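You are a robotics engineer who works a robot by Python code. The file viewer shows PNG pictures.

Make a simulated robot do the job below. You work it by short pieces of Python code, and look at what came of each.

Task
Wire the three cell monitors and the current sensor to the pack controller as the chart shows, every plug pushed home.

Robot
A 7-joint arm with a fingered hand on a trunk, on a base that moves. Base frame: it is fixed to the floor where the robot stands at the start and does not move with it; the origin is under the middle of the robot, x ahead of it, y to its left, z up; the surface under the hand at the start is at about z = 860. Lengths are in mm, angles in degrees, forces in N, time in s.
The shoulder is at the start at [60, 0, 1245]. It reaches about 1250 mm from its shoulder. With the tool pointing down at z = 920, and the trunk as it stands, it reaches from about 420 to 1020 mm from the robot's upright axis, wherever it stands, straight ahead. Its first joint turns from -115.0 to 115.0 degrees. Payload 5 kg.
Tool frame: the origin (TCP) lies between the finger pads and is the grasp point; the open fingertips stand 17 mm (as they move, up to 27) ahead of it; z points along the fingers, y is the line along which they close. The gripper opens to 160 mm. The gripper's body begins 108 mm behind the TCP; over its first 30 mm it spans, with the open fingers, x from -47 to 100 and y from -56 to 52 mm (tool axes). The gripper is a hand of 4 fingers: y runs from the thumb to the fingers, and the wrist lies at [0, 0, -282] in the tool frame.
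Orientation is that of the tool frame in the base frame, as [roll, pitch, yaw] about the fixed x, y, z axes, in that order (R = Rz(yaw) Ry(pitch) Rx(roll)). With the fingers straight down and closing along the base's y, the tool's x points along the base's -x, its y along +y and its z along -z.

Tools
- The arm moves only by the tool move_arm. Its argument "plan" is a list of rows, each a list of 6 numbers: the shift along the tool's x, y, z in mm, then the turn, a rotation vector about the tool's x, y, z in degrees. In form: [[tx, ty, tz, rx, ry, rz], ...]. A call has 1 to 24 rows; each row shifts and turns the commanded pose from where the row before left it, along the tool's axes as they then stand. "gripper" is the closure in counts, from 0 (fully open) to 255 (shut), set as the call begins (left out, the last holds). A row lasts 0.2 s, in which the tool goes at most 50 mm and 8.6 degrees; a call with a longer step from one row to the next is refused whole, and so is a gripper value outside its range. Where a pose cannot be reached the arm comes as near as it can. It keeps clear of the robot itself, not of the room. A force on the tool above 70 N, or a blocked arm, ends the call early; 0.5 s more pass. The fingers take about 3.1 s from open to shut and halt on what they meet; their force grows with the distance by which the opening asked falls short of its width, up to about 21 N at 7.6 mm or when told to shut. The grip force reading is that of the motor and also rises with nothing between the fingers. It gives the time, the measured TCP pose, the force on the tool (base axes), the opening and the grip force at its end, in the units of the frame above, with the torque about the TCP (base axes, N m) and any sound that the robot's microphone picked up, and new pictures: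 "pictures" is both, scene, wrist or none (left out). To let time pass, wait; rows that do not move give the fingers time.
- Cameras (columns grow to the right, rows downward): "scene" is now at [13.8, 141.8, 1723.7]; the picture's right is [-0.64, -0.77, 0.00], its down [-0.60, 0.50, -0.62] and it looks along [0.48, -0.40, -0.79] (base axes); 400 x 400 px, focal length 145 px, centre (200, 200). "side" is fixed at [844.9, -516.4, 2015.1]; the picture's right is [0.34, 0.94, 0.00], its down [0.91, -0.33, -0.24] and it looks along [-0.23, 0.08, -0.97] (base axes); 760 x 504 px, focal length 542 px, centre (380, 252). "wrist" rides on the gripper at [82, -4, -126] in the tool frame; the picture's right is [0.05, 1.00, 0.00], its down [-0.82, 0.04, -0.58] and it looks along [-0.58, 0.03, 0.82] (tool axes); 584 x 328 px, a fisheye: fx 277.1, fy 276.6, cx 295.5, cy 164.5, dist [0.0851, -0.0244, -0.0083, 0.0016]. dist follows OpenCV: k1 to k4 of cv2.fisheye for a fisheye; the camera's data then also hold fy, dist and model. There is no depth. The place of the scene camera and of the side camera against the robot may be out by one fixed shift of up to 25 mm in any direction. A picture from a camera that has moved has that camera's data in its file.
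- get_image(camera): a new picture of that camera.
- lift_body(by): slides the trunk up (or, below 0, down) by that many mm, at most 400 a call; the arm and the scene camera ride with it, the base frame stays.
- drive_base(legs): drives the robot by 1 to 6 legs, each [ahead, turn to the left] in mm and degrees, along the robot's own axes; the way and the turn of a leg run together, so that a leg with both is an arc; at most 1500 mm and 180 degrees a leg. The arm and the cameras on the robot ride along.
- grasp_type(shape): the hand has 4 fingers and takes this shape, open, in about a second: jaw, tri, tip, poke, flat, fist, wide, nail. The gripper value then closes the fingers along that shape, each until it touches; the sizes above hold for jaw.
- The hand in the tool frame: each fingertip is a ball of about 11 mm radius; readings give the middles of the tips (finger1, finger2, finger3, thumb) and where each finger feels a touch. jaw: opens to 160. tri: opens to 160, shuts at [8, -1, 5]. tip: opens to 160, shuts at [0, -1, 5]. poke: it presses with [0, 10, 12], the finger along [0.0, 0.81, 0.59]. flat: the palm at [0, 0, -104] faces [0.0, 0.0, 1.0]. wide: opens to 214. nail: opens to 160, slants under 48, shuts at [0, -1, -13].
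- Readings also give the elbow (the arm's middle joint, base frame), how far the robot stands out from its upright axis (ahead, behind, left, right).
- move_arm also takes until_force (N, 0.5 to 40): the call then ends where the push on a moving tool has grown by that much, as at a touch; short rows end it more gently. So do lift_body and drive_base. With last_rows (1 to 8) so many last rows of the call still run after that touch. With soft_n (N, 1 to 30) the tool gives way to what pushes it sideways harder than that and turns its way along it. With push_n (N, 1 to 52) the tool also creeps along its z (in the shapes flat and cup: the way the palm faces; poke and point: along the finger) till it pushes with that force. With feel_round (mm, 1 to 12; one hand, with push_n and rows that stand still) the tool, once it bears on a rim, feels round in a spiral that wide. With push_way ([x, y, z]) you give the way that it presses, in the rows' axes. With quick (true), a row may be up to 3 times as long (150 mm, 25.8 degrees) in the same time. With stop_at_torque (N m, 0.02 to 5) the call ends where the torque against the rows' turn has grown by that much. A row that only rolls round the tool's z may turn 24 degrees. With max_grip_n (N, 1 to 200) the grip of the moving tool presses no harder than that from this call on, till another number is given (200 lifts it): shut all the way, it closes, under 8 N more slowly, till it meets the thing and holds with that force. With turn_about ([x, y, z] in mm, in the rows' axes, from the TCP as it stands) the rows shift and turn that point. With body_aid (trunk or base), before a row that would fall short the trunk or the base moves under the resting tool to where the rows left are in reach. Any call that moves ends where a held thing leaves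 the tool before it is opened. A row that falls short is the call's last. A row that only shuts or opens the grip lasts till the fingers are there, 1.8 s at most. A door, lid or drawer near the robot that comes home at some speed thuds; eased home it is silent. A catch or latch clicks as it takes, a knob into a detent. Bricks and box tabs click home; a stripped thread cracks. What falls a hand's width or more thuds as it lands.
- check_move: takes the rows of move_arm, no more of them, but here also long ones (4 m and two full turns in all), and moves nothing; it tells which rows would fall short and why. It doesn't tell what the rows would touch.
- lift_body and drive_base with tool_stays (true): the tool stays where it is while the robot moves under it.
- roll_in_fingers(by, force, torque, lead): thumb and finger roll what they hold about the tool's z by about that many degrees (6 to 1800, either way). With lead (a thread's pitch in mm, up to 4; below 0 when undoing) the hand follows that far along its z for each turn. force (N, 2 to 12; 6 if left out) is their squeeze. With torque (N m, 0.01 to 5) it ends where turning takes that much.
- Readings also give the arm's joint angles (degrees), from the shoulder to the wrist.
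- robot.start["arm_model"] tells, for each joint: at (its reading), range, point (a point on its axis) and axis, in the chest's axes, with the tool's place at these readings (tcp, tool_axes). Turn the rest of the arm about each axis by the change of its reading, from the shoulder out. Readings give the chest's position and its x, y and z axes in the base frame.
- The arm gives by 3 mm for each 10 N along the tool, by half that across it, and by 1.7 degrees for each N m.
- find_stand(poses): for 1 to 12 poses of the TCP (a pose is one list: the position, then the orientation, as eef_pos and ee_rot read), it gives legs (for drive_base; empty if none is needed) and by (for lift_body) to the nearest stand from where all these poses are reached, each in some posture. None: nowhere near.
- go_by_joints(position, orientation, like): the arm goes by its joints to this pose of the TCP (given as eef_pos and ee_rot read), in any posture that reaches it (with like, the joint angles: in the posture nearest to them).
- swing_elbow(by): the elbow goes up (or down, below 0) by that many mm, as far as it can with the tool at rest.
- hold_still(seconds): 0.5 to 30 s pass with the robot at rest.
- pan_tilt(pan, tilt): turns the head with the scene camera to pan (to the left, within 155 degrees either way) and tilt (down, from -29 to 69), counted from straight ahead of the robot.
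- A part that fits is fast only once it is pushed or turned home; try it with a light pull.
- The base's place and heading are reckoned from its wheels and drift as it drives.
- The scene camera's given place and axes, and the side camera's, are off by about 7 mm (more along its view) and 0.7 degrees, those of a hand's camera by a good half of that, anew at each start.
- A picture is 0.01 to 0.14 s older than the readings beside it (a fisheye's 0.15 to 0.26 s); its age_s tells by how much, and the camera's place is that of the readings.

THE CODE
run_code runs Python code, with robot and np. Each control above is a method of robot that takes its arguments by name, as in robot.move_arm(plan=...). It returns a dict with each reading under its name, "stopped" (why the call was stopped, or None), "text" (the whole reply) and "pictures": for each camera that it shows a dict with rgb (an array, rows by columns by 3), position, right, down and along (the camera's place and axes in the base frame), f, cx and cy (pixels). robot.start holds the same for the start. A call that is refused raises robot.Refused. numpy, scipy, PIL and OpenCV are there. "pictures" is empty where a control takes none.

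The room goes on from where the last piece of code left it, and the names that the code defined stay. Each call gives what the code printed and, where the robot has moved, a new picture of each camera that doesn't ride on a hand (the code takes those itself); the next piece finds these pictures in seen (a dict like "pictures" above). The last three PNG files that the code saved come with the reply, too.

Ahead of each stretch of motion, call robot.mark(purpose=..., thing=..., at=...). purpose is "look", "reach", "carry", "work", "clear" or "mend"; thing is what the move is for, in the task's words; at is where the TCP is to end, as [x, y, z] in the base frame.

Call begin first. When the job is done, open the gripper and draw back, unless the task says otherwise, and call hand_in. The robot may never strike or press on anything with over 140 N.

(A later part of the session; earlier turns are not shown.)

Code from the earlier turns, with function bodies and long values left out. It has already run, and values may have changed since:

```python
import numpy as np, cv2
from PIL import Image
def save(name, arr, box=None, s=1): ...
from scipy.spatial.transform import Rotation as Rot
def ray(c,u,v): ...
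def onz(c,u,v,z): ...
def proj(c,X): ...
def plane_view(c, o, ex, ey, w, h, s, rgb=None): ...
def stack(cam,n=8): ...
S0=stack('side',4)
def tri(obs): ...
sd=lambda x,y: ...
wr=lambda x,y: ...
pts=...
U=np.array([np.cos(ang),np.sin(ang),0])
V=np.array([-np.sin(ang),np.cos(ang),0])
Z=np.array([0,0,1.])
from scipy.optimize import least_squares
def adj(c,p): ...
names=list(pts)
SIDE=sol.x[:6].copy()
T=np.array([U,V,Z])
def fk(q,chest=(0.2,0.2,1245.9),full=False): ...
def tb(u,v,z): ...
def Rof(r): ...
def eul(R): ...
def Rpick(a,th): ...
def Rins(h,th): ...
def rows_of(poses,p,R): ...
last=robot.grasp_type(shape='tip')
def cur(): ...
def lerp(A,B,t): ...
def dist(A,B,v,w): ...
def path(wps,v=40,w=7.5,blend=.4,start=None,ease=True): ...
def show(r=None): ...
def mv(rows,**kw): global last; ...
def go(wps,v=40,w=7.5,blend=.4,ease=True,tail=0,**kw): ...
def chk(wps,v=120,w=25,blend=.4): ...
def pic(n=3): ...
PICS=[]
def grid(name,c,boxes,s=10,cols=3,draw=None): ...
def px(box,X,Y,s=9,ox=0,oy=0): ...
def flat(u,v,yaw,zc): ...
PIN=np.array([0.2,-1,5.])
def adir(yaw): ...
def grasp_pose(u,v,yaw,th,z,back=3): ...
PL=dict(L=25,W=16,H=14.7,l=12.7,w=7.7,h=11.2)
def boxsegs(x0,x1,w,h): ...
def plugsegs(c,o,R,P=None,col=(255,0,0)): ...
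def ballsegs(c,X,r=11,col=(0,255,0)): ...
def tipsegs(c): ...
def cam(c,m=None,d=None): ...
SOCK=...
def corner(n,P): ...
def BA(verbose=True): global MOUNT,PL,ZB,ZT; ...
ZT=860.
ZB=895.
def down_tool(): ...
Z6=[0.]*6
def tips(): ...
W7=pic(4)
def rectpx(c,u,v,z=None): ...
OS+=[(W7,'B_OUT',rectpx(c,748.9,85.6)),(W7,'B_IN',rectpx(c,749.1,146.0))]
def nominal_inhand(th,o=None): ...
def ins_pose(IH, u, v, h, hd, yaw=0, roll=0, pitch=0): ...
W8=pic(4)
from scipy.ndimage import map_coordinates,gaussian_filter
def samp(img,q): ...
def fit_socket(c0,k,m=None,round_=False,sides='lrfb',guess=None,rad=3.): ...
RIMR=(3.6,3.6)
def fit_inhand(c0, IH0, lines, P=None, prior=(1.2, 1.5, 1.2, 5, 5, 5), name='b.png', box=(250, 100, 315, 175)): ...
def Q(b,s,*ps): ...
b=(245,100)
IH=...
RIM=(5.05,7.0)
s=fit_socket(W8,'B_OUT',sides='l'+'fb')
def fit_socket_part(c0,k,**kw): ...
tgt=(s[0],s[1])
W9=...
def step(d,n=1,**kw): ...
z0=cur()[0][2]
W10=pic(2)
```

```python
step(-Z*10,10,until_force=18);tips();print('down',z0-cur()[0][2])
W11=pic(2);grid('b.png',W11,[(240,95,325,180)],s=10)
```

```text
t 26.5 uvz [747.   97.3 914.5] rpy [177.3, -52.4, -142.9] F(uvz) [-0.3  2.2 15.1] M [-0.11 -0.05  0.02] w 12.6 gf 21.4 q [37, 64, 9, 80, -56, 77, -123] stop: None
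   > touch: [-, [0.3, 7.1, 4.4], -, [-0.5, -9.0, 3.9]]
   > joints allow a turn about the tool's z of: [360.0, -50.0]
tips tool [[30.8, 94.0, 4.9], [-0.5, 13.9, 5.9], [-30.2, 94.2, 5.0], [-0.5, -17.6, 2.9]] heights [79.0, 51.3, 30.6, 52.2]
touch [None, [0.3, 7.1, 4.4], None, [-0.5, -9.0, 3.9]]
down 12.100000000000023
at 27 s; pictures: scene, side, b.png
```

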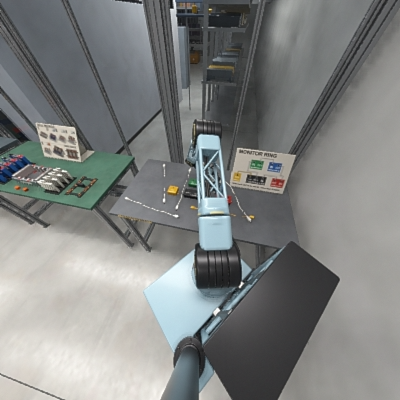

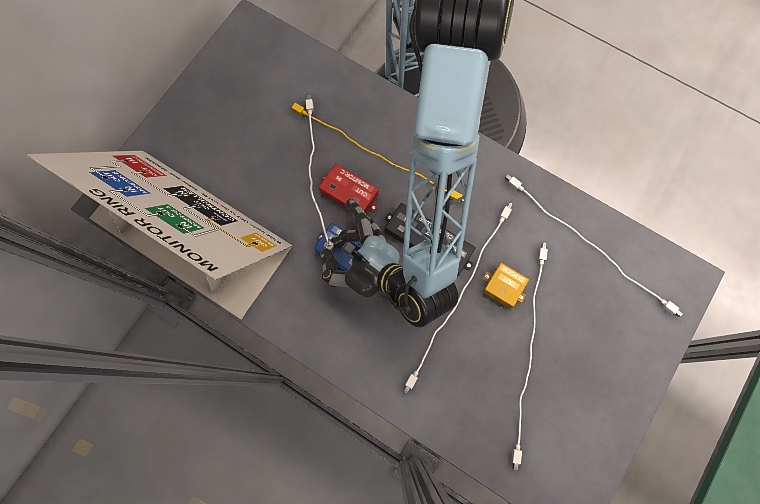

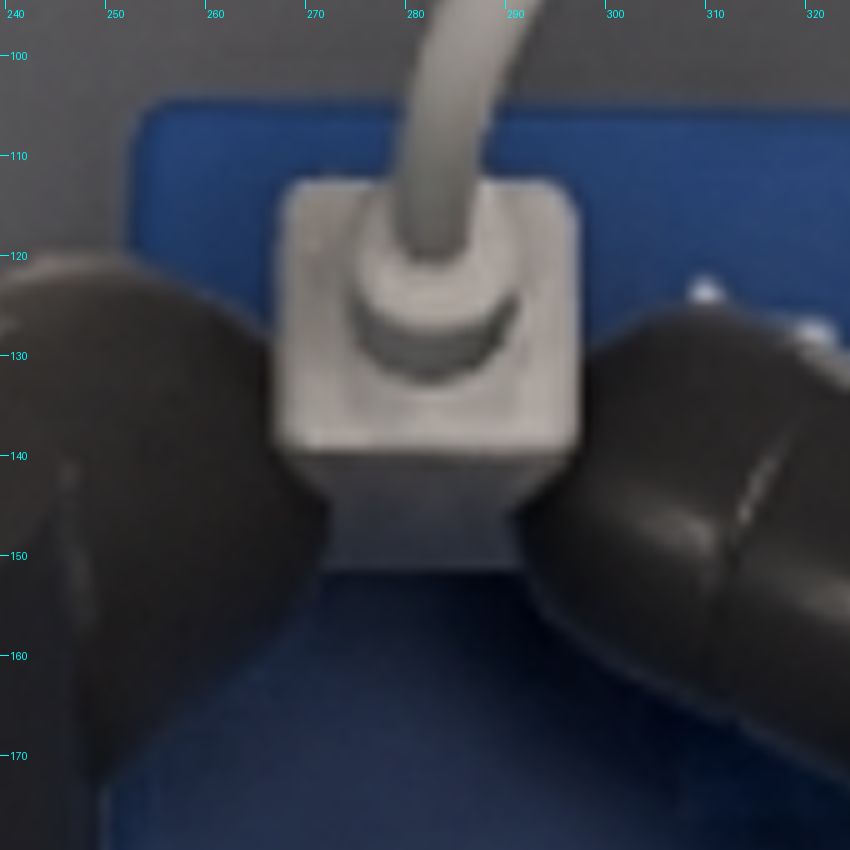

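```python
# fixed camera-in-tool pose, averaged over all pictures, so that reading noise does not enter in-hand measures
def camtool():
    ps=[c['tcp'][1].T@(c['position']-c['tcp'][0]) for c in PICS]
    Bs=Rot.from_matrix([c['tcp'][1].T@np.array([c['right'],c['down'],c['along']]).T for c in PICS]).mean().as_matrix()
    return np.mean(ps,0),Bs
CT=camtool();print(CT[0].round(2))
def fix(c):
    # make tcp and camera of a picture consistent (mean of the two readings)
    if c.get('fixed'):return c
    p,R=c['tcp'];B=Rot.from_matrix(np.array([c['right'],c['down'],c['along']]).T).as_matrix()
    R2=Rot.from_matrix([R,B@CT[1].T]).mean().as_matrix();p2=(p+(c['position']-R2@CT[0]))/2
    c['raw']=(p,R,c['position'],B);c['tcp']=(p2,R2);c['position']=p2+R2@CT[0];c['right'],c['down'],c['along']=(R2@CT[1]).T;c['fixed']=True;return c
for c in PICS:
    p,R=c['tcp'];B=Rot.from_matrix(np.array([c['right'],c['down'],c['along']]).T).as_matrix()
    print(((c['position']-R@CT[0])-p).round(1),np.degrees(Rot.from_matrix(R.T@B@CT[1].T).as_rotvec()).round(2))
    fix(c)
def pic(n=3):
    c=stack('wrist',n);c['tcp']=cur();c['tips']=np.array(last['fingertips']);fix(c);PICS.append(c);return c
OS+=[(W8,k,rectpx(cam(W8),*fit_socket(W8,k))) for k in('B_IN','C_OUT','C_IN')]+[(W9,'B_IN',rectpx(cam(W9),*fit_socket(W9,'B_IN'))),(W11,'B_IN',rectpx(cam(W11),*fit_socket(W11,'B_IN')))]
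BA();PL['W']=15.9
b=(245,100)
IH=fit_inhand(W8,nominal_inhand(50),[('rrb','rrt',Q(b,11,(248,170),(243,390))),('rlb','rlt',Q(b,11,(573,175),(573,390))),('rrb','rlb',Q(b,11,(300,131),(540,140))),('rrt','rlt',Q(b,11,(290,410),(530,411))),('frt','flt',Q(b,11,(300,590),(500,592))),('nrt','nlt',Q(b,11,(350,630),(440,631))),('mlt','nlt',Q(b,11,(461,615)))])
b=(240,95)
IH2=fit_inhand(W11,IH,[('rrb','rrt',Q(b,10,(279,220),(272,420))),('rlb','rlt',Q(b,10,(581,220),(581,420))),('rrb','rlb',Q(b,10,(320,177),(530,179))),('rrt','rlt',Q(b,10,(320,449),(540,451))),('frt','flt',Q(b,10,(340,571),(510,572)))],prior=(2,1.5,1.,8,8,8))
def report(c,IH):
    p,R=c['tcp'];n=T@(p+R@(IH[0]+IH[1][:,0]*(PL['L']/2+PL['l'])));A=T@R@IH[1]
    print('nose tip',n.round(1),'height over top',round(n[2]-ZB,1),'axis lean (u,v) deg',np.degrees(A[:2,0]).round(1),'yaw',np.degrees(np.arctan(A[0,2]/A[1,2])).round(1))
report(W9,IH);report(W11,IH2)
save('a.png',W11['rgb'],None,2)
```

```text
[  81.54   -2.88 -126.15]
[-0.8 -0.3  0.6] [ 0.02 -0.03 -0.1 ]
[ 0.9 -0.5 -0.7] [-0.15 -0.14 -0.09]
[-0.2  0.5  0. ] [-0.07 -0.06  0.08]
[ 0.7  0.6 -0.9] [ 0.01 -0.01  0.  ]
[ 0.8  0.7 -0.7] [-0.03  0.07  0.06]
[-0.   0.6  0.1] [ 0.13 -0.04 -0.01]
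[0.7 1.4 1.5] [-0.01  0.07 -0.09]
[-0.7  0.8  1.2] [-0.17  0.11  0.03]
[ 0.9 -0.5  1.1] [ 0.06 -0.11  0.11]
[ 0.3 -0.4  1.3] [ 0.01  0.06 -0.04]
[-0.1 -0.2 -1.3] [0.19 0.07 0.04]
B_IN [749.99 145.71] score 23.7
C_OUT [629.37  75.45] score 24.4
C_IN [629.48  15.47] score 20.7
B_IN [749.41 144.99] score 20.2
B_IN [749.01 144.67] score 23.9
0 K_IN [0.  0.2]; 0 K_OUT [-0.2  0. ]; 0 K_S [ 0.1 -0.1]; 0 A_IN [0. 0.]; 0 A_OUT [ 0.3 -0.1]; 0 B_IN [-0.1  0.3]; 0 B_OUT [-0.2 -0.1]; 0 S [-0. -0.]; 1 K_IN [0.3 0.1]; 1 K_OUT [0.2 0. ]; 1 K_S [-0.1  0. ]; 1 A_OUT [-0.3  0.1]; 1 A_IN [ 0.  -0.1]; 2 K_IN [-0.3 -0.1]; 3 B_OUT [0.1 0.1]; 3 B_IN [ 0.  -0.1]; 4 B_IN [ 0.2 -0.2]; 4 C_OUT [ 0. -0.]; 4 C_IN [ 0. -0.]; 5 B_IN [0. 0.]; 6 B_IN [-0.1  0.1]; 2 P4a rrt [-0.2  1. ]; 2 P4a flt [-0.5 -1. ]; 2 P3b rrt [ 1.  -0.6]; tip [-1.2 -0.3]; tip [-0.3 -0.4]; 
mount [ 4.46  3.59 -1.76  0.15  0.23  0.12] sd [0.79 0.95 0.99 0.14 0.2  0.17 0.6  0.98] zt 859.6 zb 893.6 {'L': np.float64(25.37), 'W': np.float64(15.63), 'H': np.float64(15.1), 'l': np.float64(12.64), 'w': np.float64(7.66), 'h': np.float64(11.47)}
{'K_IN': [628.1, 192.4], 'K_OUT': [627.9, 254.7], 'K_S': [628.1, 316.6], 'A_IN': [748.8, 315.1], 'A_OUT': [747.1, 255.1], 'B_IN': [748.7, 145.6], 'B_OUT': [748.8, 85.5], 'S': [627.7, 446.2], 'C_OUT': [628.6, 75.1], 'C_IN': [628.8, 15.0]}
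{'P4a': [411.4, 188.2, 91.4], 'P2b': [465.9, 365.2, 181.9], 'P3b': [393.1, 347.2, -100.0]}
[[ 0.13  0.44  0.02 -0.06  0.02 -0.  ]
 [ 0.43 -0.43  0.06  0.06  0.04 -0.  ]
 [-0.6   0.05 -0.23  0.   -0.08  0.01]
 [ 0.04  0.04  0.08 -0.01  0.01 -0.  ]
 [ 0.35 -0.29  0.1   0.02  0.03 -0.01]
 [ 0.05  0.04 -0.01 -0.    0.   -0.  ]
 [-0.2   0.23 -0.07 -0.01 -0.01  0.  ]]
shift/turn [-0.45  0.59  0.76 -2.05 -2.59 -1.39] res px [-0.2 -0.   0.2  0.   0.1 -0.2 -0.1  0.2 -0.2 -0.1  0.1  0.1  0. ] theta 52.6 nose tip [-18.1  -2.5  27.5] pinch in plug frame [-2.7 -0.9  6.8]
shift/turn [-3.25  0.59  1.25  0.14  5.58  1.41] res px [-0.1 -0.2  0.2  0.1  0.1  0.2 -0.1 -0.1 -0.1 -0. ] theta 47.0 nose tip [-14.7  -1.3  26.5] pinch in plug frame [-0.1 -1.5  5.6]
nose tip [748.9  85.2 895.9] height over top 2.3 axis lean (u,v) deg [-0.5  0.3] yaw 0.4
nose tip [747.1  85.1 886.1] height over top -7.6 axis lean (u,v) deg [-1.7 -5.4] yaw 0.4
at 27 s; pictures: b.png, a.png
```

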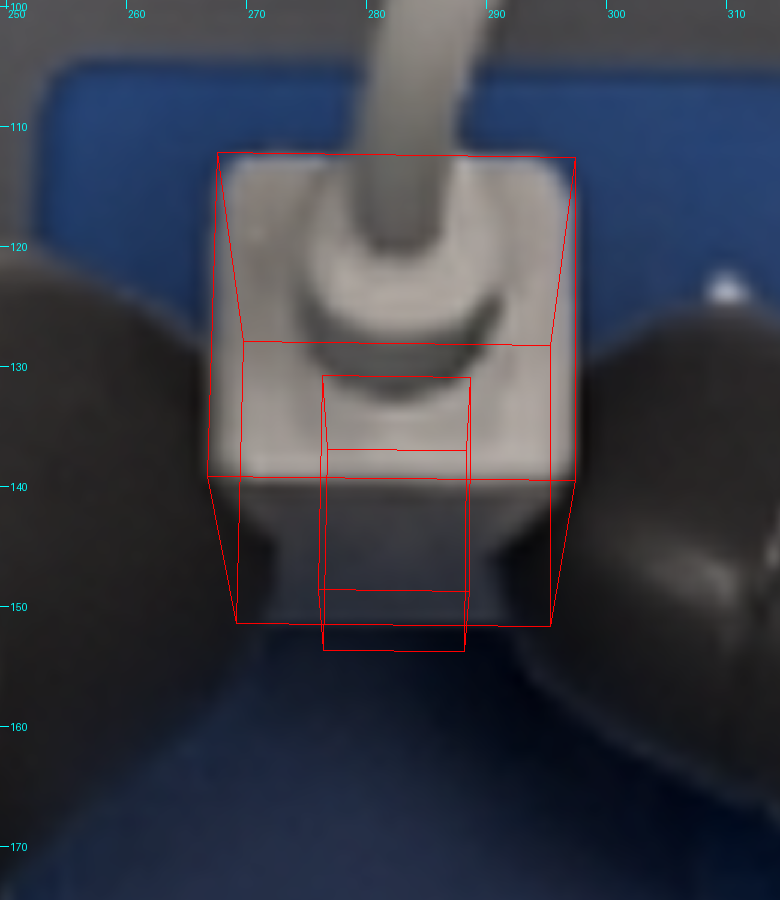

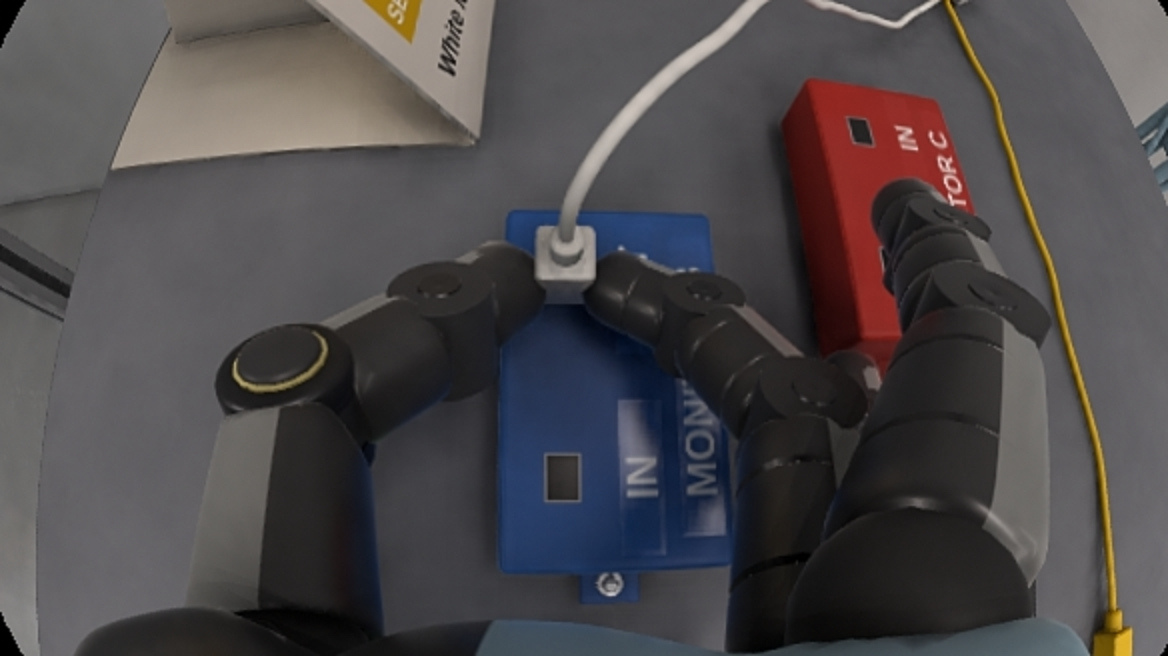

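```python
step(-V*3,3,tail=4,push_n=22,push_way=down_tool());tips();print('down',z0-cur()[0][2])
W12=pic(2);grid('b.png',W12,[(240,95,325,180)],s=10)
```

```text
t 28.2 uvz [747.5  97.6 911.5] rpy [178.1, -52.6, -143.3] F(uvz) [-1.1  3.5 19.8] M [-0.13 -0.18  0.  ] w 13.3 gf 20.7 q [37, 64, 8, 80, -56, 77, -123] stop: None
   > mean force: [2.97, 2.68, 20.42]
   > touch: [-, [-0.8, 6.6, 5.0], -, [-2.9, -12.9, 8.5]]
   > joints allow a turn about the tool's z of: [360.0, -50.0]
   > heard: snap
tips tool [[30.8, 94.0, 4.9], [0.0, 15.2, 5.6], [-30.2, 94.2, 5.0], [-0.5, -17.6, 2.9]] heights [75.3, 48.8, 26.8, 49.4]
touch [None, [-0.8, 6.6, 5.0], None, [-2.9, -12.9, 8.5]]
down 15.100000000000023
at 28 s; pictures: scene, side, b.png
```

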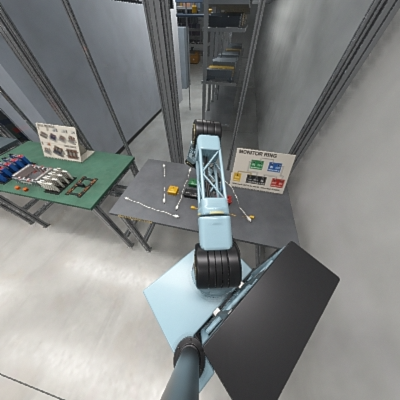

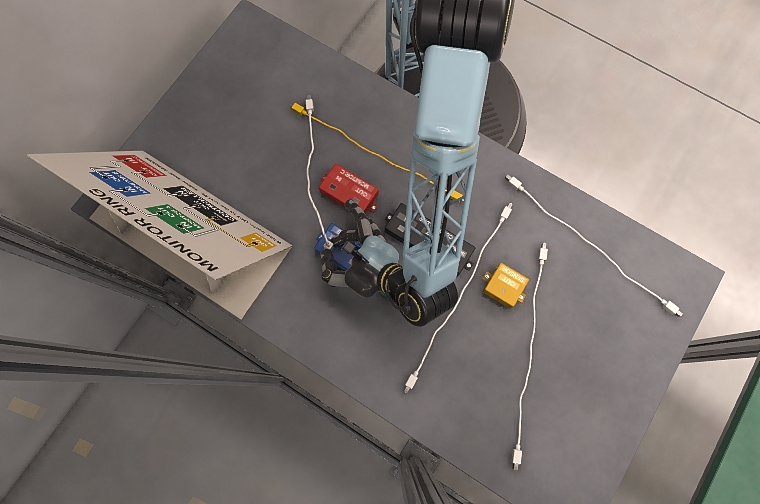

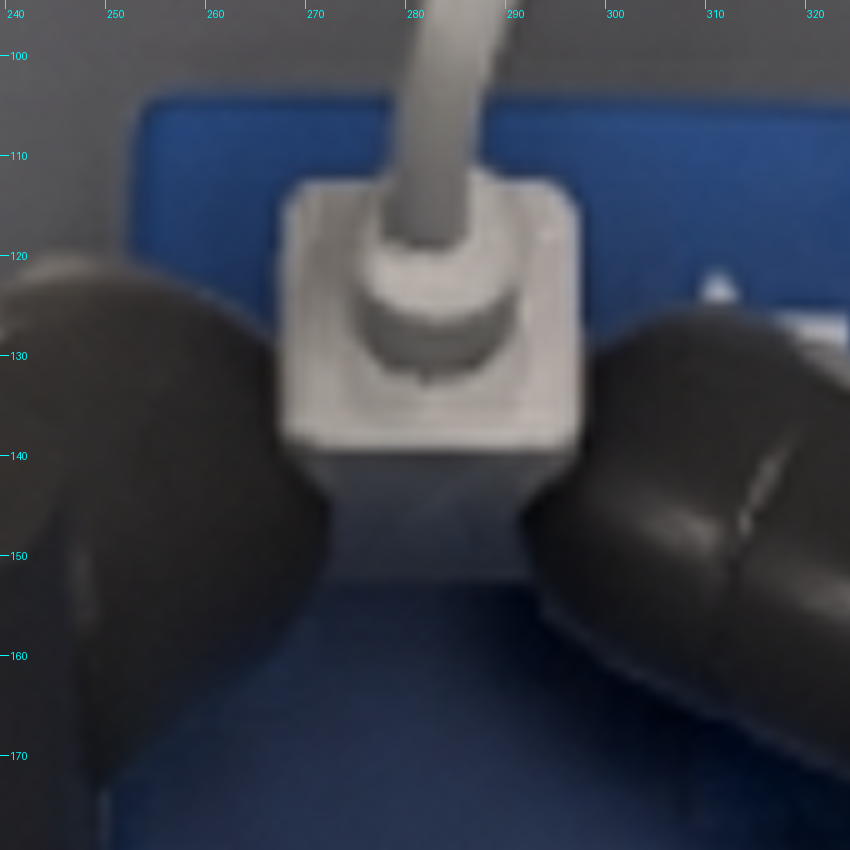

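```python
step(Z*9+V*2,3,tail=2);print('down',z0-cur()[0][2])
step(Z*4,4,until_force=5,tail=2);print('down',z0-cur()[0][2]);tips()
W13=pic(2);grid('b.png',W13,[(240,95,325,180)],s=10)
```

```text
t 29.7 uvz [747.4  96.3 912. ] rpy [177.1, -52.2, -142.6] F(uvz) [-0.2  1.3  1.5] M [0.05 0.01 0.  ] w 12.5 gf 18.3 q [37, 64, 9, 80, -56, 77, -124] stop: None
   > mean force: [1.39, 0.27, 1.22]
   > touch: [-, [-0.2, 6.4, 5.5], -, [-0.5, -9.0, 3.9]]
   > joints allow a turn about the tool's z of: [360.0, -50.0]
down 14.600000000000023
t 31.0 uvz [747.   94.1 912.7] rpy [177.1, -52.2, -142.6] F(uvz) [ 0.6  0.5 -2.2] M [ 0.04 -0.   -0.01] w 12.5 gf 19.2 q [38, 64, 8, 80, -56, 77, -124] stop: stopped in row 4: the force on the tool changed by as much as was asked; the commanded pose now lies on the row's line, as far along as the tool got
   > touch: [-, [-0.2, 6.5, 5.7], -, [0.0, -8.9, 4.4]]
   > joints allow a turn about the tool's z of: [360.0, -50.0]
   > stopped in row 4: the force on the tool changed by as much as was asked; the commanded pose now lies on the row's line, as far along as the tool got
down 13.899999999999977
tips tool [[30.8, 94.0, 4.9], [0.2, 13.8, 5.8], [-30.2, 94.2, 5.0], [0.0, -18.8, 3.1]] heights [77.4, 50.1, 29.1, 50.6]
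touch [None, [-0.2, 6.5, 5.7], None, [0.0, -8.9, 4.4]]
at 31 s; pictures: scene, side, b.png
```

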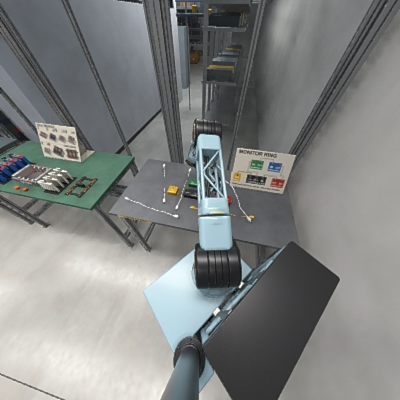

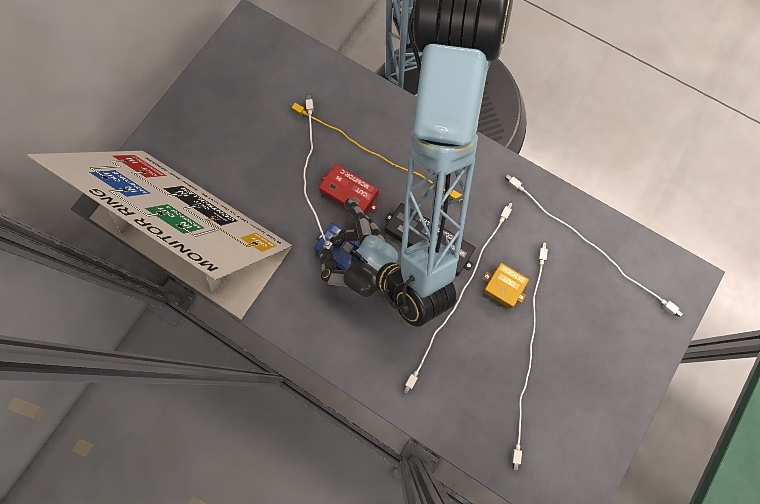

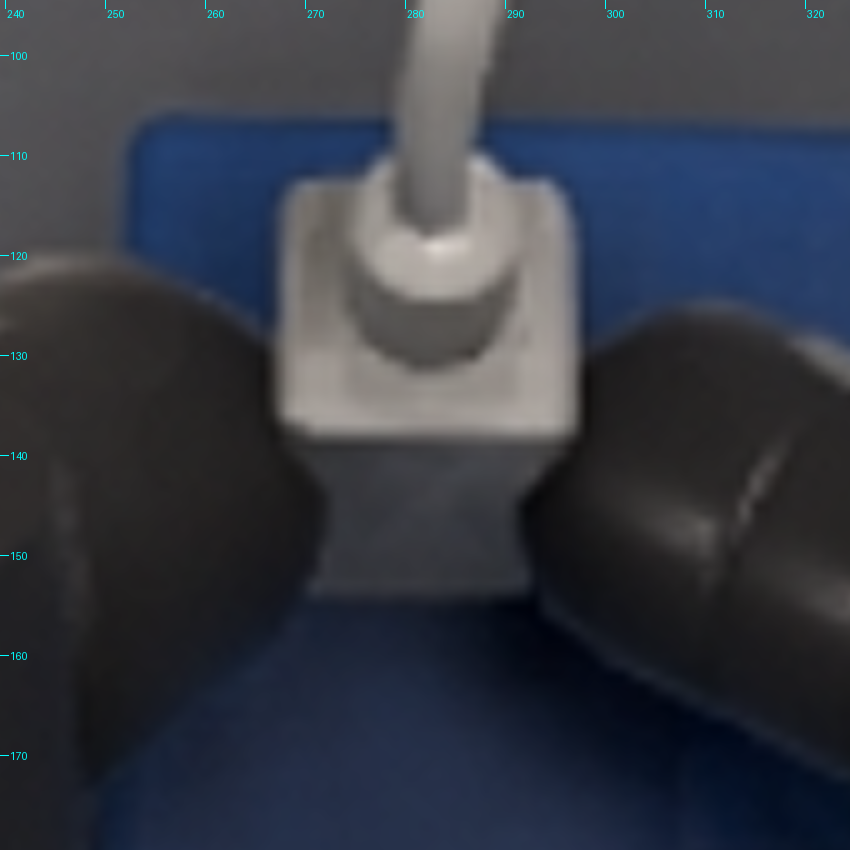

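```python
def side(n=3): return adj(stack('side',n),SIDE)
# refit the side camera on the measured sockets
SO={k:sd(*pts[k][0]) for k in names if k in SOCK};SO.update({'C_OUT':sd(343,282),'C_IN':sd(252,226)})
def res(p): return np.concatenate([np.ravel([(proj(adj(S0,p),tb(*SOCK[k],ZB))-o)/.3 for k,o in SO.items()]),p[:3]/15,p[3:]/.5])
s=least_squares(res,SIDE);SIDE=s.x;print(SIDE.round(2),np.abs(s.fun[:-6]*.3).max())
S1=side()
def topview(name,c,u,v,w,h,s,z=None,step=20):
    from PIL import ImageDraw
    im=Image.fromarray(plane_view(c,tb(u,v,ZT+13 if z is None else z),-V,-U,w,h,s));d=ImageDraw.Draw(im)
    for vv in range(int(np.ceil((v-w/2)/step))*step,int(v+w/2),step):
        X=(v-vv+w/2)*s;d.line([X,0,X,8],fill=(0,255,255));d.text((X+2,8),str(vv),fill=(0,255,255))
    for uu in range(int(np.ceil((u-h/2)/step))*step,int(u+h/2),step):
        Y=(u-uu+h/2)*s;d.line([0,Y,8,Y],fill=(0,255,255));d.text((10,Y-5),str(uu),fill=(0,255,255))
    im.save(name)
topview('a.png',S1,520,-140,200,160,5)
grid('b.png',W8,[(440,0,510,50)],s=12)
```

```text
[-11.02 -15.97   1.56  -0.14   0.13   0.08] 0.6344969025968227
at 31 s; pictures: a.png, b.png
```

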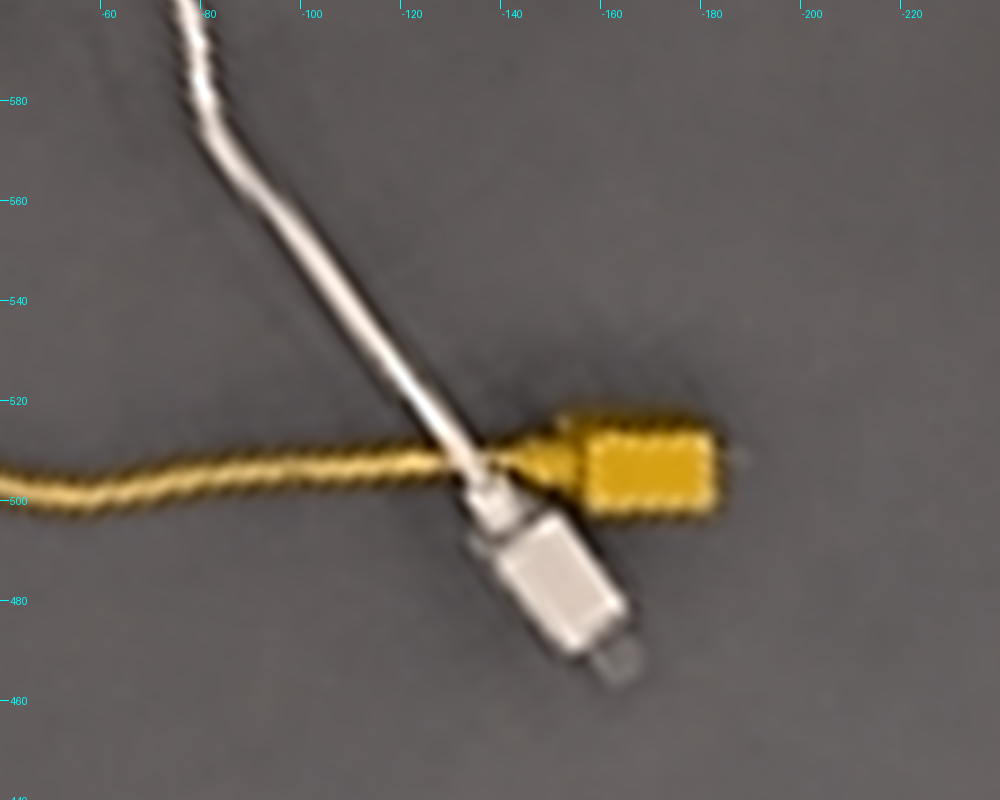

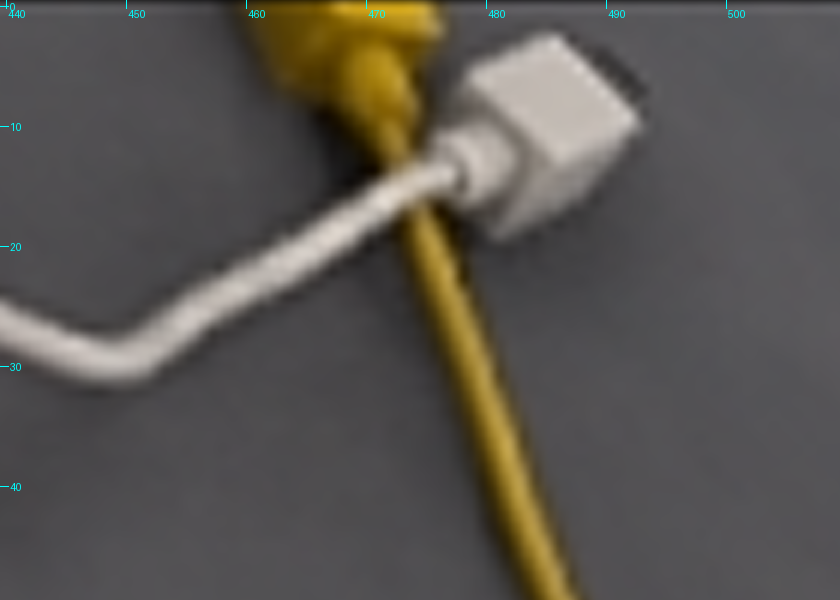

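```python
def onv(c,u,v,vv):
    d=ray(c,u,v);p=c['position'];return T@(p+d*(vv-p@V)/(d@V))
cb=T@onz(S1,291,245,ZT+2);cb2=T@onz(S1,143,151,ZT+2);ct=onv(S1,217,279,cb[1]);print('chart',cb.round(),cb2.round(),ct.round())
BOX={'S':(578,646,412,481),'K':(578,646,161,348),'C':(578,646,-12,102),'A':(698,766,228,342),'B':(698,766,58,173)}
DONE=['B_OUT']
def handpts(idle=124,half=30):
    P=[]
    def chain(pp,r,n=5):
        pp=np.array(pp,float)
        for a,b in zip(pp[:-1],pp[1:]):
            for t in np.linspace(0,1,n):P.append(list(a+(b-a)*t)+[r])
    iz=-13.5 if idle>110 else 5
    for x in(-30,30):chain([(x,idle,iz),(x,(idle+95)/2-8,-50),(x,45,-108)],12)
    chain([(0,half,5),(0,half+28,-15),(0,half+40,-55),(0,45,-108)],11);chain([(0,-half-4,7),(0,-half-25,-20),(0,-half-40,-60),(0,-40,-108)],13)
    for x in(-35,0,35):
        for y in(-44,0,40):chain([(x,y,-120),(x,y,-170)],13,3)
    for y in(-20,15):chain([(85,y,-122),(85,y,-150)],15,2)
    chain([(0,0,-200),(0,0,-300)],60,3)
    return np.array(P)
def clear(poses,idle=124,half=30,skip=()):
    H=handpts(idle,half);best={}
    for i,(p,R) in enumerate(poses):
        X=(p+H[:,:3]@R.T)@T.T;r=H[:,3]
        def bx(lo,hi):
            d=np.maximum(np.array(lo)-X,X-np.array(hi));return np.linalg.norm(np.maximum(d,0),axis=1)+np.minimum(d.max(1),0)-r
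        D={k:bx((b[0],b[2],0),(b[1],b[3],ZB)) for k,b in BOX.items()}
        for k in DONE:
            if k not in skip:u,v=SOCK[k];D[k]=bx((u-8,v-8,0),(u+8,v+8,ZB+35))
        D['table']=X[:,2]-ZT-r
        e=(ct-cb)[[0,2]];Lc=np.linalg.norm(e);e=e/Lc;q=X[:,[0,2]]-cb[[0,2]];al=q@e;no=-(q[:,0]*e[1]-q[:,1]*e[0])
        D['chart']=np.sqrt(np.maximum(no,0)**2+np.maximum(al-Lc,0)**2+np.maximum(X[:,1]-cb[1],0)**2)-r
        for k,d in D.items():
            if k not in best or d.min()<best[k][0]:best[k]=(d.min(),i,H[d.argmin(),:3].round())
    print('clearance:',{k:(round(v[0]),v[1],v[2].tolist()) for k,v in best.items() if v[0]<45})
def grasp_pose(u,v,yaw,th,z,back=2.5,roll=0,side=0):
    a=adir(yaw);R=Rot.from_rotvec(-a*np.radians(roll)).as_matrix()@Rpick(a,th);return tb(u,v,z)-a*back+np.cross(Z,a)*side-R@PIN,R
def Ryaw(yaw,tilt):
    # tool x points (seen from above) to yaw; tilt>0: camera side up
    return Rins(adir(yaw),tilt)
p,R=cur()
WP1=[(p+V*30+Z*40,R),(tb(690,110,1050),Ryaw(-120,30)),(tb(600,10,1060),Ryaw(-190,5)),(tb(520,-90,1040),Ryaw(-270,-5)),grasp_pose(483,-153,-143,72,965)]
ps=chk(WP1,v=60,w=14);clear(path(WP1)[3:])
WP2=[grasp_pose(483,-153,-143,60,905,roll=3.5),grasp_pose(483,-153,-143,60,873,roll=3.5)]
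IHn=nominal_inhand(60)
WP3=[grasp_pose(483,-153,-143,62,930),(tb(570,-60,980),Ryaw(65,15)),ins_pose(IHn,*SOCK['C_IN'],25,V),ins_pose(IHn,*SOCK['C_IN'],-12.6,V)]
ps=chk(WP1+WP2+WP3,v=60,w=14,blend=.2);clear([WP2[-1]]);clear([WP3[-1]],94,19);clear([WP3[-1]],124,30)
```

```text
chart [784.   6. 862.] [ 785. -410.  862.] [ 933.    6. 1111.]
18 rows: every row is in reach
clearance: {}
24 rows: every row is in reach
clearance: {'table': (-5, 0, [30.0, 124.0, -14.0])}
clearance: {'C': (2, 0, [0.0, -23.0, 7.0]), 'B': (43, 0, [30.0, 94.0, 5.0]), 'table': (12, 0, [-30.0, 94.0, 5.0])}
clearance: {'C': (2, 0, [0.0, -34.0, 7.0]), 'table': (22, 0, [-30.0, 124.0, -14.0]), 'chart': (29, 0, [-30.0, 124.0, -14.0])}
at 31 s; pictures: scene, side
```

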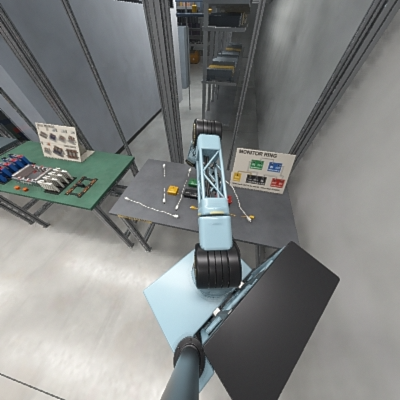

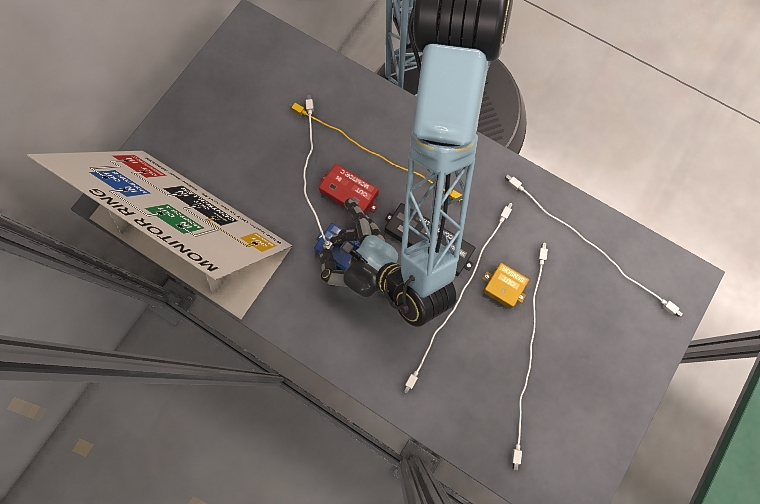

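```python
p,R=cur()
robot.mark(purpose='clear',thing='white lead plug in monitor B OUT',at=list(p+V*45+Z*35))
mv([Z6]*2,gripper=195);show()
go([(p+V*45+Z*35,R)],v=20)
Wa=pic(2);grid('b.png',Wa,[(240,40,325,150)],s=8)
robot.mark(purpose='reach',thing='white lead plug for monitor C IN',at=list(WP2[-1][0]))
WP1[1]=(tb(690,125,1050),Ryaw(-125,30))
go(WP1[1:],v=40,w=8.3)
Wb=pic(3);save('a.png',Wb['rgb'],None,2)
topview('c.png',cam(Wb),490,-150,120,100,8,z=ZT+15,step=10)
```

```text
t 32.9 uvz [746.7  94.2 912.9] rpy [177.1, -52.3, -142.6] F(uvz) [ 0.1 -0.4 -0.3] M [ 0.    0.02 -0.03] w 38.7 gf 0.1 q [37, 64, 8, 80, -56, 77, -124] stop: None
   > mean force: [0.6, 0.22, -0.31]
   > joints allow a turn about the tool's z of: [360.0, -50.0]
t 34.2 uvz [747.3 140.1 948.7] rpy [177.1, -52.2, -142.6] F(uvz) [-1.7 -1.   0.8] M [ 0.01 -0.04  0.01] w 38.7 gf 0.1 q [35, 62, 10, 78, -54, 81, -125] stop: None
   > joints allow a turn about the tool's z of: [360.0, -50.0]
t 41.3 uvz [ 483.9 -151.3  970.7] rpy [-179.9, 18.1, -16.0] F(uvz) [-0.3  0.2  0.3] M [-0.02 -0.01 -0.02] w 38.7 gf 0.1 q [41, 38, -33, 122, 9, 36, 28] stop: None
   > joints allow a turn about the tool's z of: [190.0, -260.0]
at 41 s; pictures: scene, side, b.png, a.png, c.png
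```

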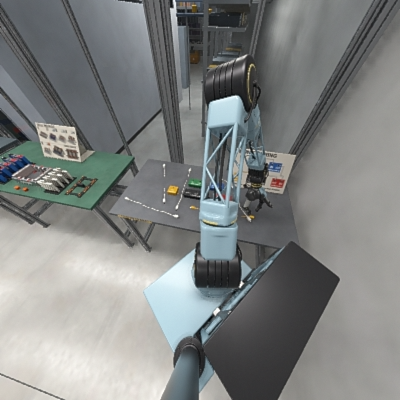

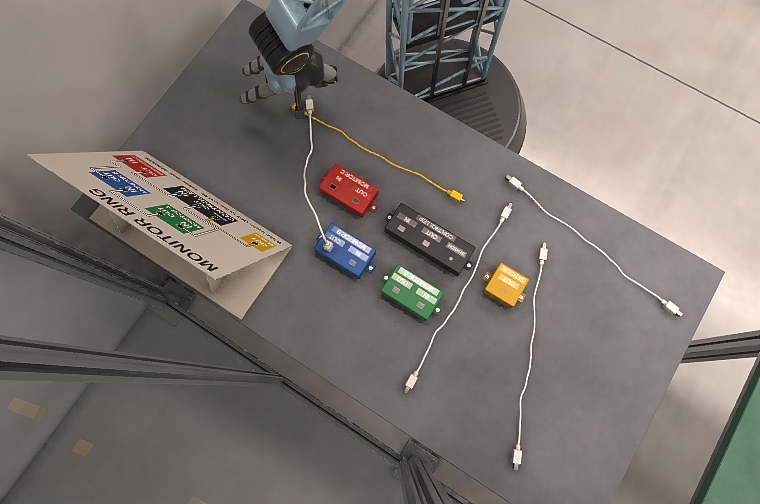

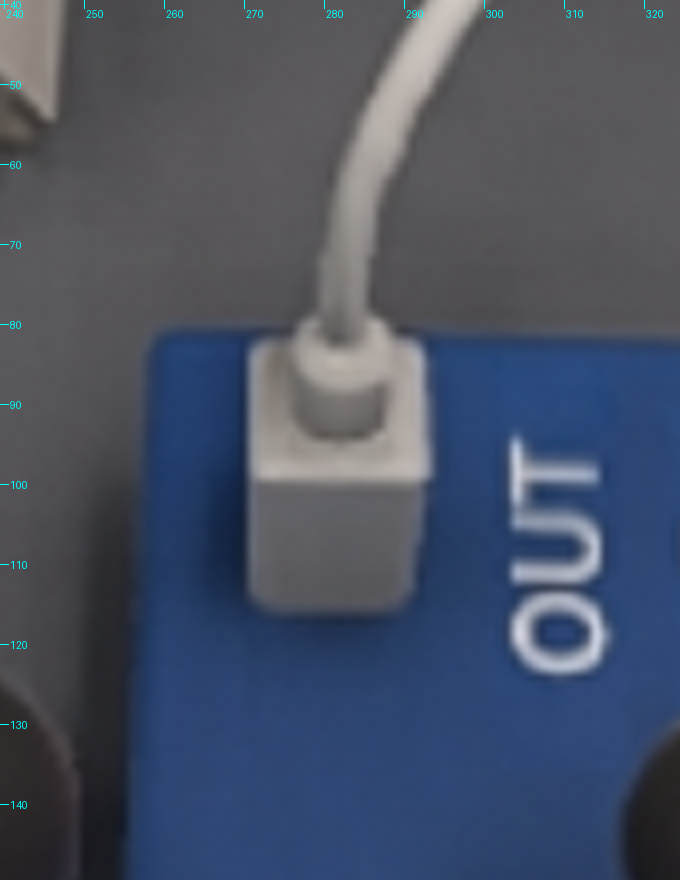

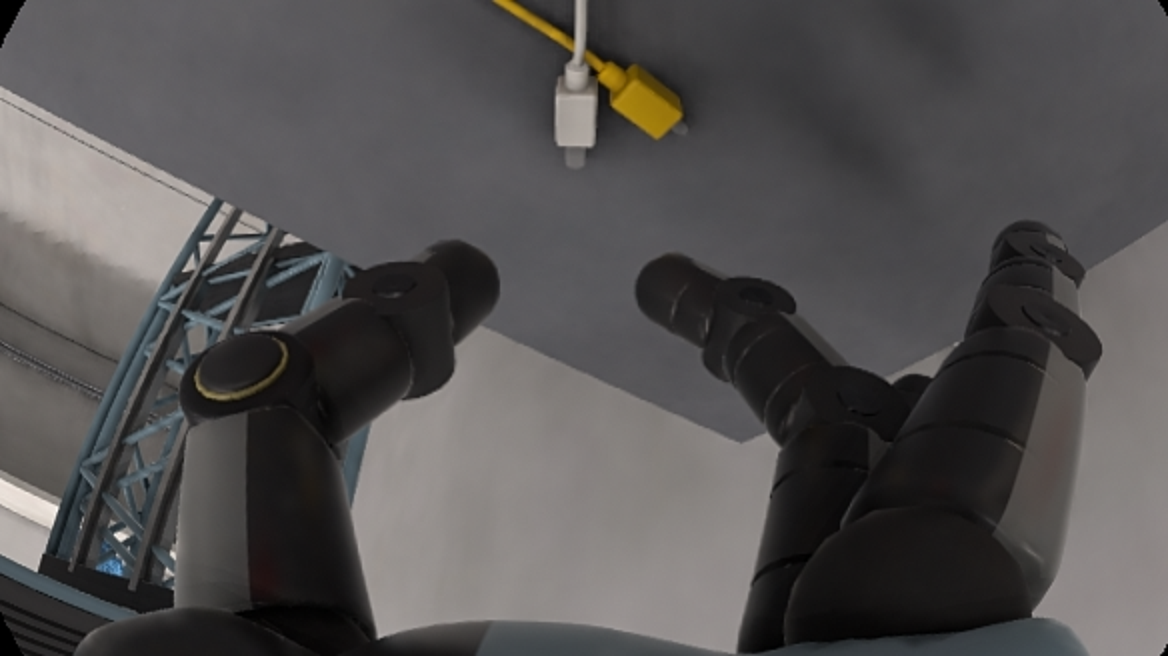

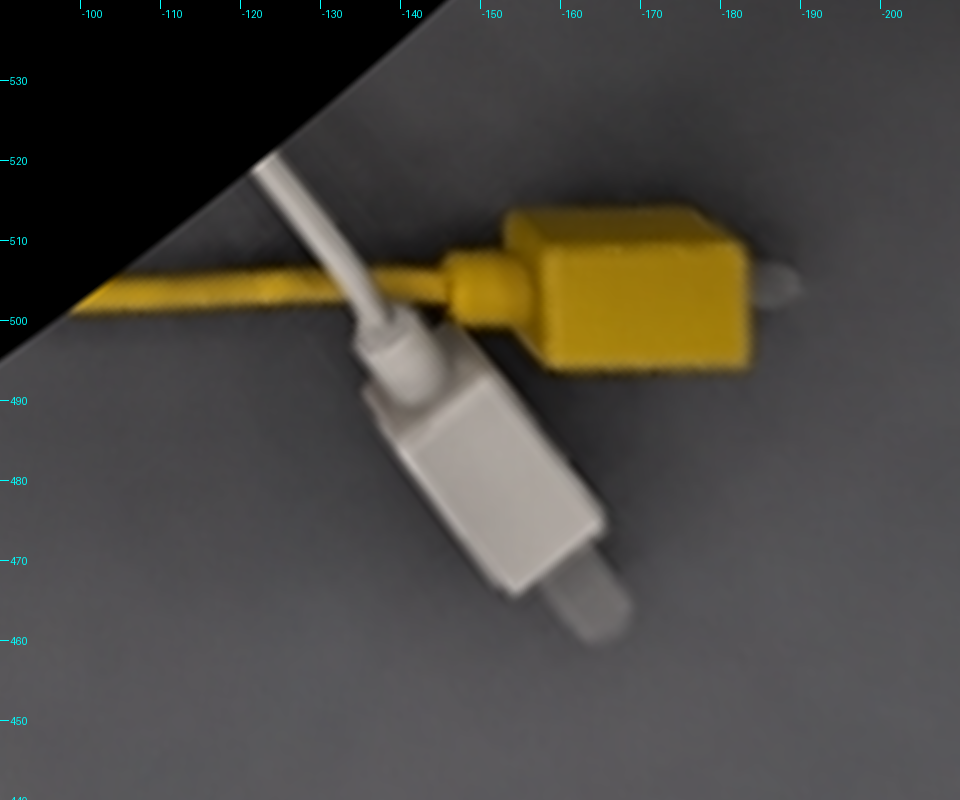

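```python
G=(479.4,-152.9,-143.7)
wp=[grasp_pose(*G,60,900,back=-18,roll=3.5),grasp_pose(*G,60,877,back=-16,roll=3.5)]
go(wp,v=22,w=6,gripper=213)
go([grasp_pose(*G,60,876,back=2.5,roll=3.5)],v=5,until_force=6);tips()
Wc=pic(2);grid('a.png',Wc,[(195,75,375,185)],s=7)
```

```text
t 42.9 uvz [ 471.6 -162.2  882. ] rpy [-175.9, 30.1, -13.9] F(uvz) [0.6 0.6 0.7] M [ 0.01 -0.01 -0.02] w 25.4 gf 0.1 q [40, 53, -32, 115, 8, 40, 32] stop: None
   > joints allow a turn about the tool's z of: [190.0, -260.0]
t 44.2 uvz [ 483.4 -151.   880.1] rpy [-176.3, 29.7, -14.4] F(uvz) [-0.8 -0.5  3.3] M [-0.07 -0.03 -0.02] w 26.0 gf 0.1 q [39, 54, -32, 114, 8, 40, 33] stop: None
   > touch: [-, [7.3, 22.4, 16.6], -, -]
   > joints allow a turn about the tool's z of: [190.0, -260.0]
tips tool [[30.2, 125.0, -14.2], [0.7, 23.7, 5.8], [-29.8, 124.9, -14.9], [-0.1, -26.4, 4.0]] heights [10.8, 13.8, 41.2, 18.6]
touch [None, [7.3, 22.4, 16.6], None, None]
at 44 s; pictures: scene, side, a.png
```

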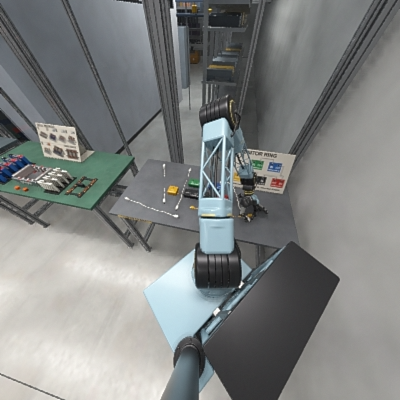

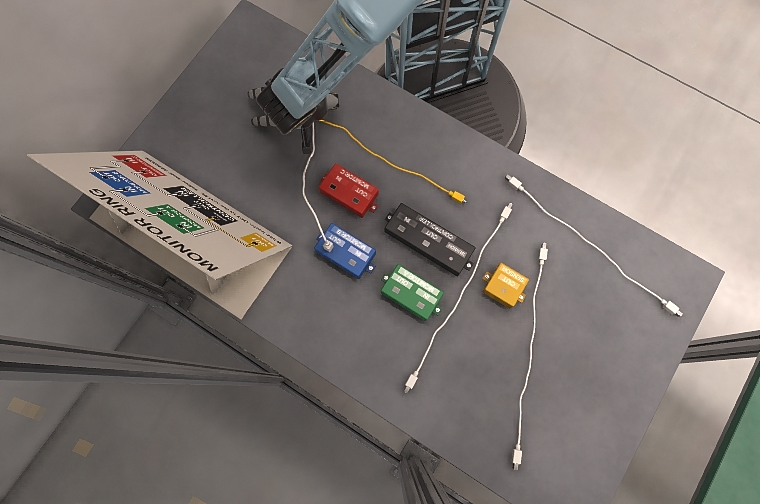

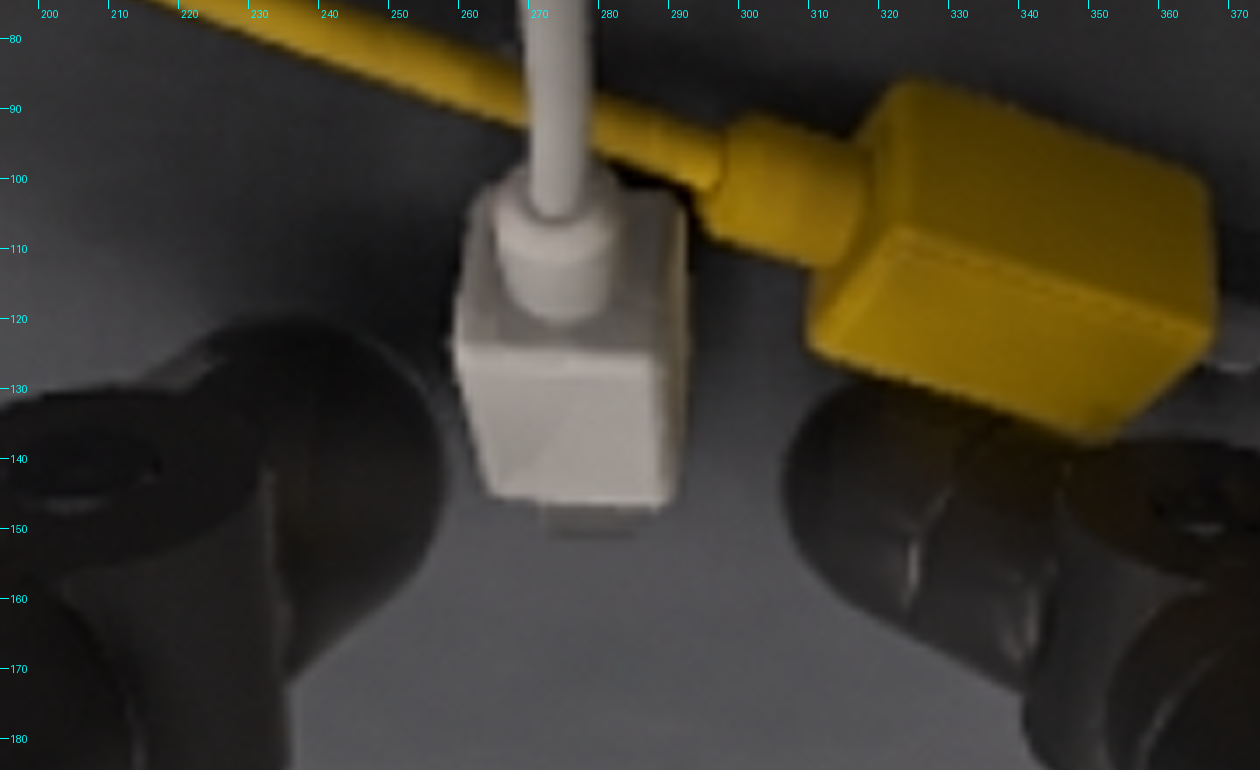

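```python
def fit_flat(c0,g,obs,P=None,pitch=False,name=None,box=None):
    P=P or PL;c=cam(c0)
    def pose(x):
        o,R=flat(x[0],x[1],x[2],ZT+P['H']/2+x[3]);return o,R@Rot.from_rotvec(np.radians([x[5],x[4],0])).as_matrix()
    def res(x):
        o,R=pose(x);r=[(proj(c,o+R@corner(n,P))-q)/.6 for n,q in obs]
        return np.concatenate(r+[[x[3]/(1.5 if pitch else .5),x[4]/(6 if pitch else .5),x[5]/(4 if pitch else .5)]])
    s=least_squares(res,list(g)+[0,0,0]);o,R=pose(s.x);print('u,v,yaw,dz,pitch,roll',s.x.round(1),'res',(s.fun[:-3]*.6).round(1))
    p,Rt=c0['tcp'];print('pinch in plug frame',(R.T@(p+Rt@PIN-o)).round(1))
    if name:grid(name,c0,[box],s=9,draw=plugsegs(c,o,R,P))
    return s.x
b=(195,75)
x=fit_flat(Wc,G,list(zip(['rrt','rlt','frt','flt','nrt','nlt','rlb'],Q(b,7,(452,343),(661,355),(485,500),(673,510),(540,537),(636,541),(688,195)))),pitch=True,name='a.png',box=(235,85,325,165))
```

```text
u,v,yaw,dz,pitch,roll [ 480.9 -145.1 -141.3   -0.8    3.4    0.7] res [-0.2  0.1  0.6  0.7  0.1 -0.9 -0.3 -0.2  1.   0.3 -0.8  0.7 -0.4 -0.7]
pinch in plug frame [3.7 3.7 9.3]
at 44 s; pictures: a.png
```

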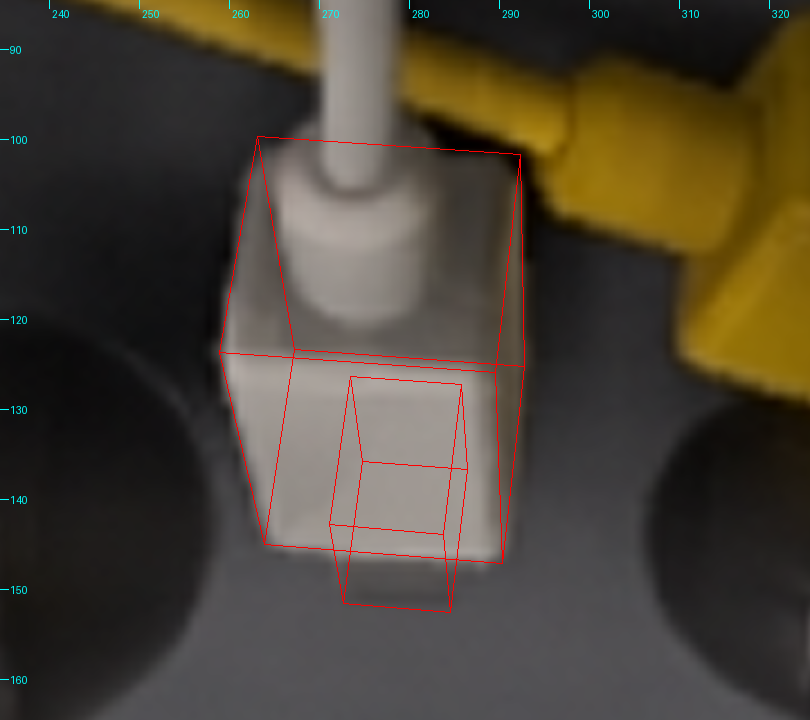

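```python
go([grasp_pose(480.9,-145.1,-141.3,60,875,back=2.5,roll=1.5)],v=4,w=2)
mv([Z6]*3,push_n=5,push_way=down_tool());show();tips()
Wd=pic(2);grid('a.png',Wd,[(195,75,375,185)],s=7)
```

```text
t 45.3 uvz [ 487.  -142.3  879.9] rpy [-178.3, 29.9, -12.8] F(uvz) [-1.  -0.8  3.9] M [-0.09 -0.   -0.05] w 26.5 gf 0.1 q [36, 54, -33, 116, 8, 38, 34] stop: None
   > touch: [-, [5.5, 22.8, 17.8], -, -]
   > joints allow a turn about the tool's z of: [190.0, -260.0]
t 46.4 uvz [ 485.6 -141.7  879.7] rpy [-178.3, 29.9, -12.9] F(uvz) [-0.5 -0.3  4.4] M [-0.09 -0.05 -0.04] w 26.2 gf 0.0 q [36, 54, -33, 116, 8, 38, 34] stop: None
   > mean force: [-1.51, -0.25, 5.03]
   > touch: [-, [5.8, 24.0, 17.9], -, -]
   > joints allow a turn about the tool's z of: [190.0, -260.0]
tips tool [[30.2, 125.0, -14.2], [0.3, 24.1, 7.3], [-29.8, 124.9, -14.9], [-0.1, -26.4, 4.0]] heights [14.1, 13.0, 44.7, 17.4]
touch [None, [5.8, 24.0, 17.9], None, None]
at 46 s; pictures: scene, side, a.png
```

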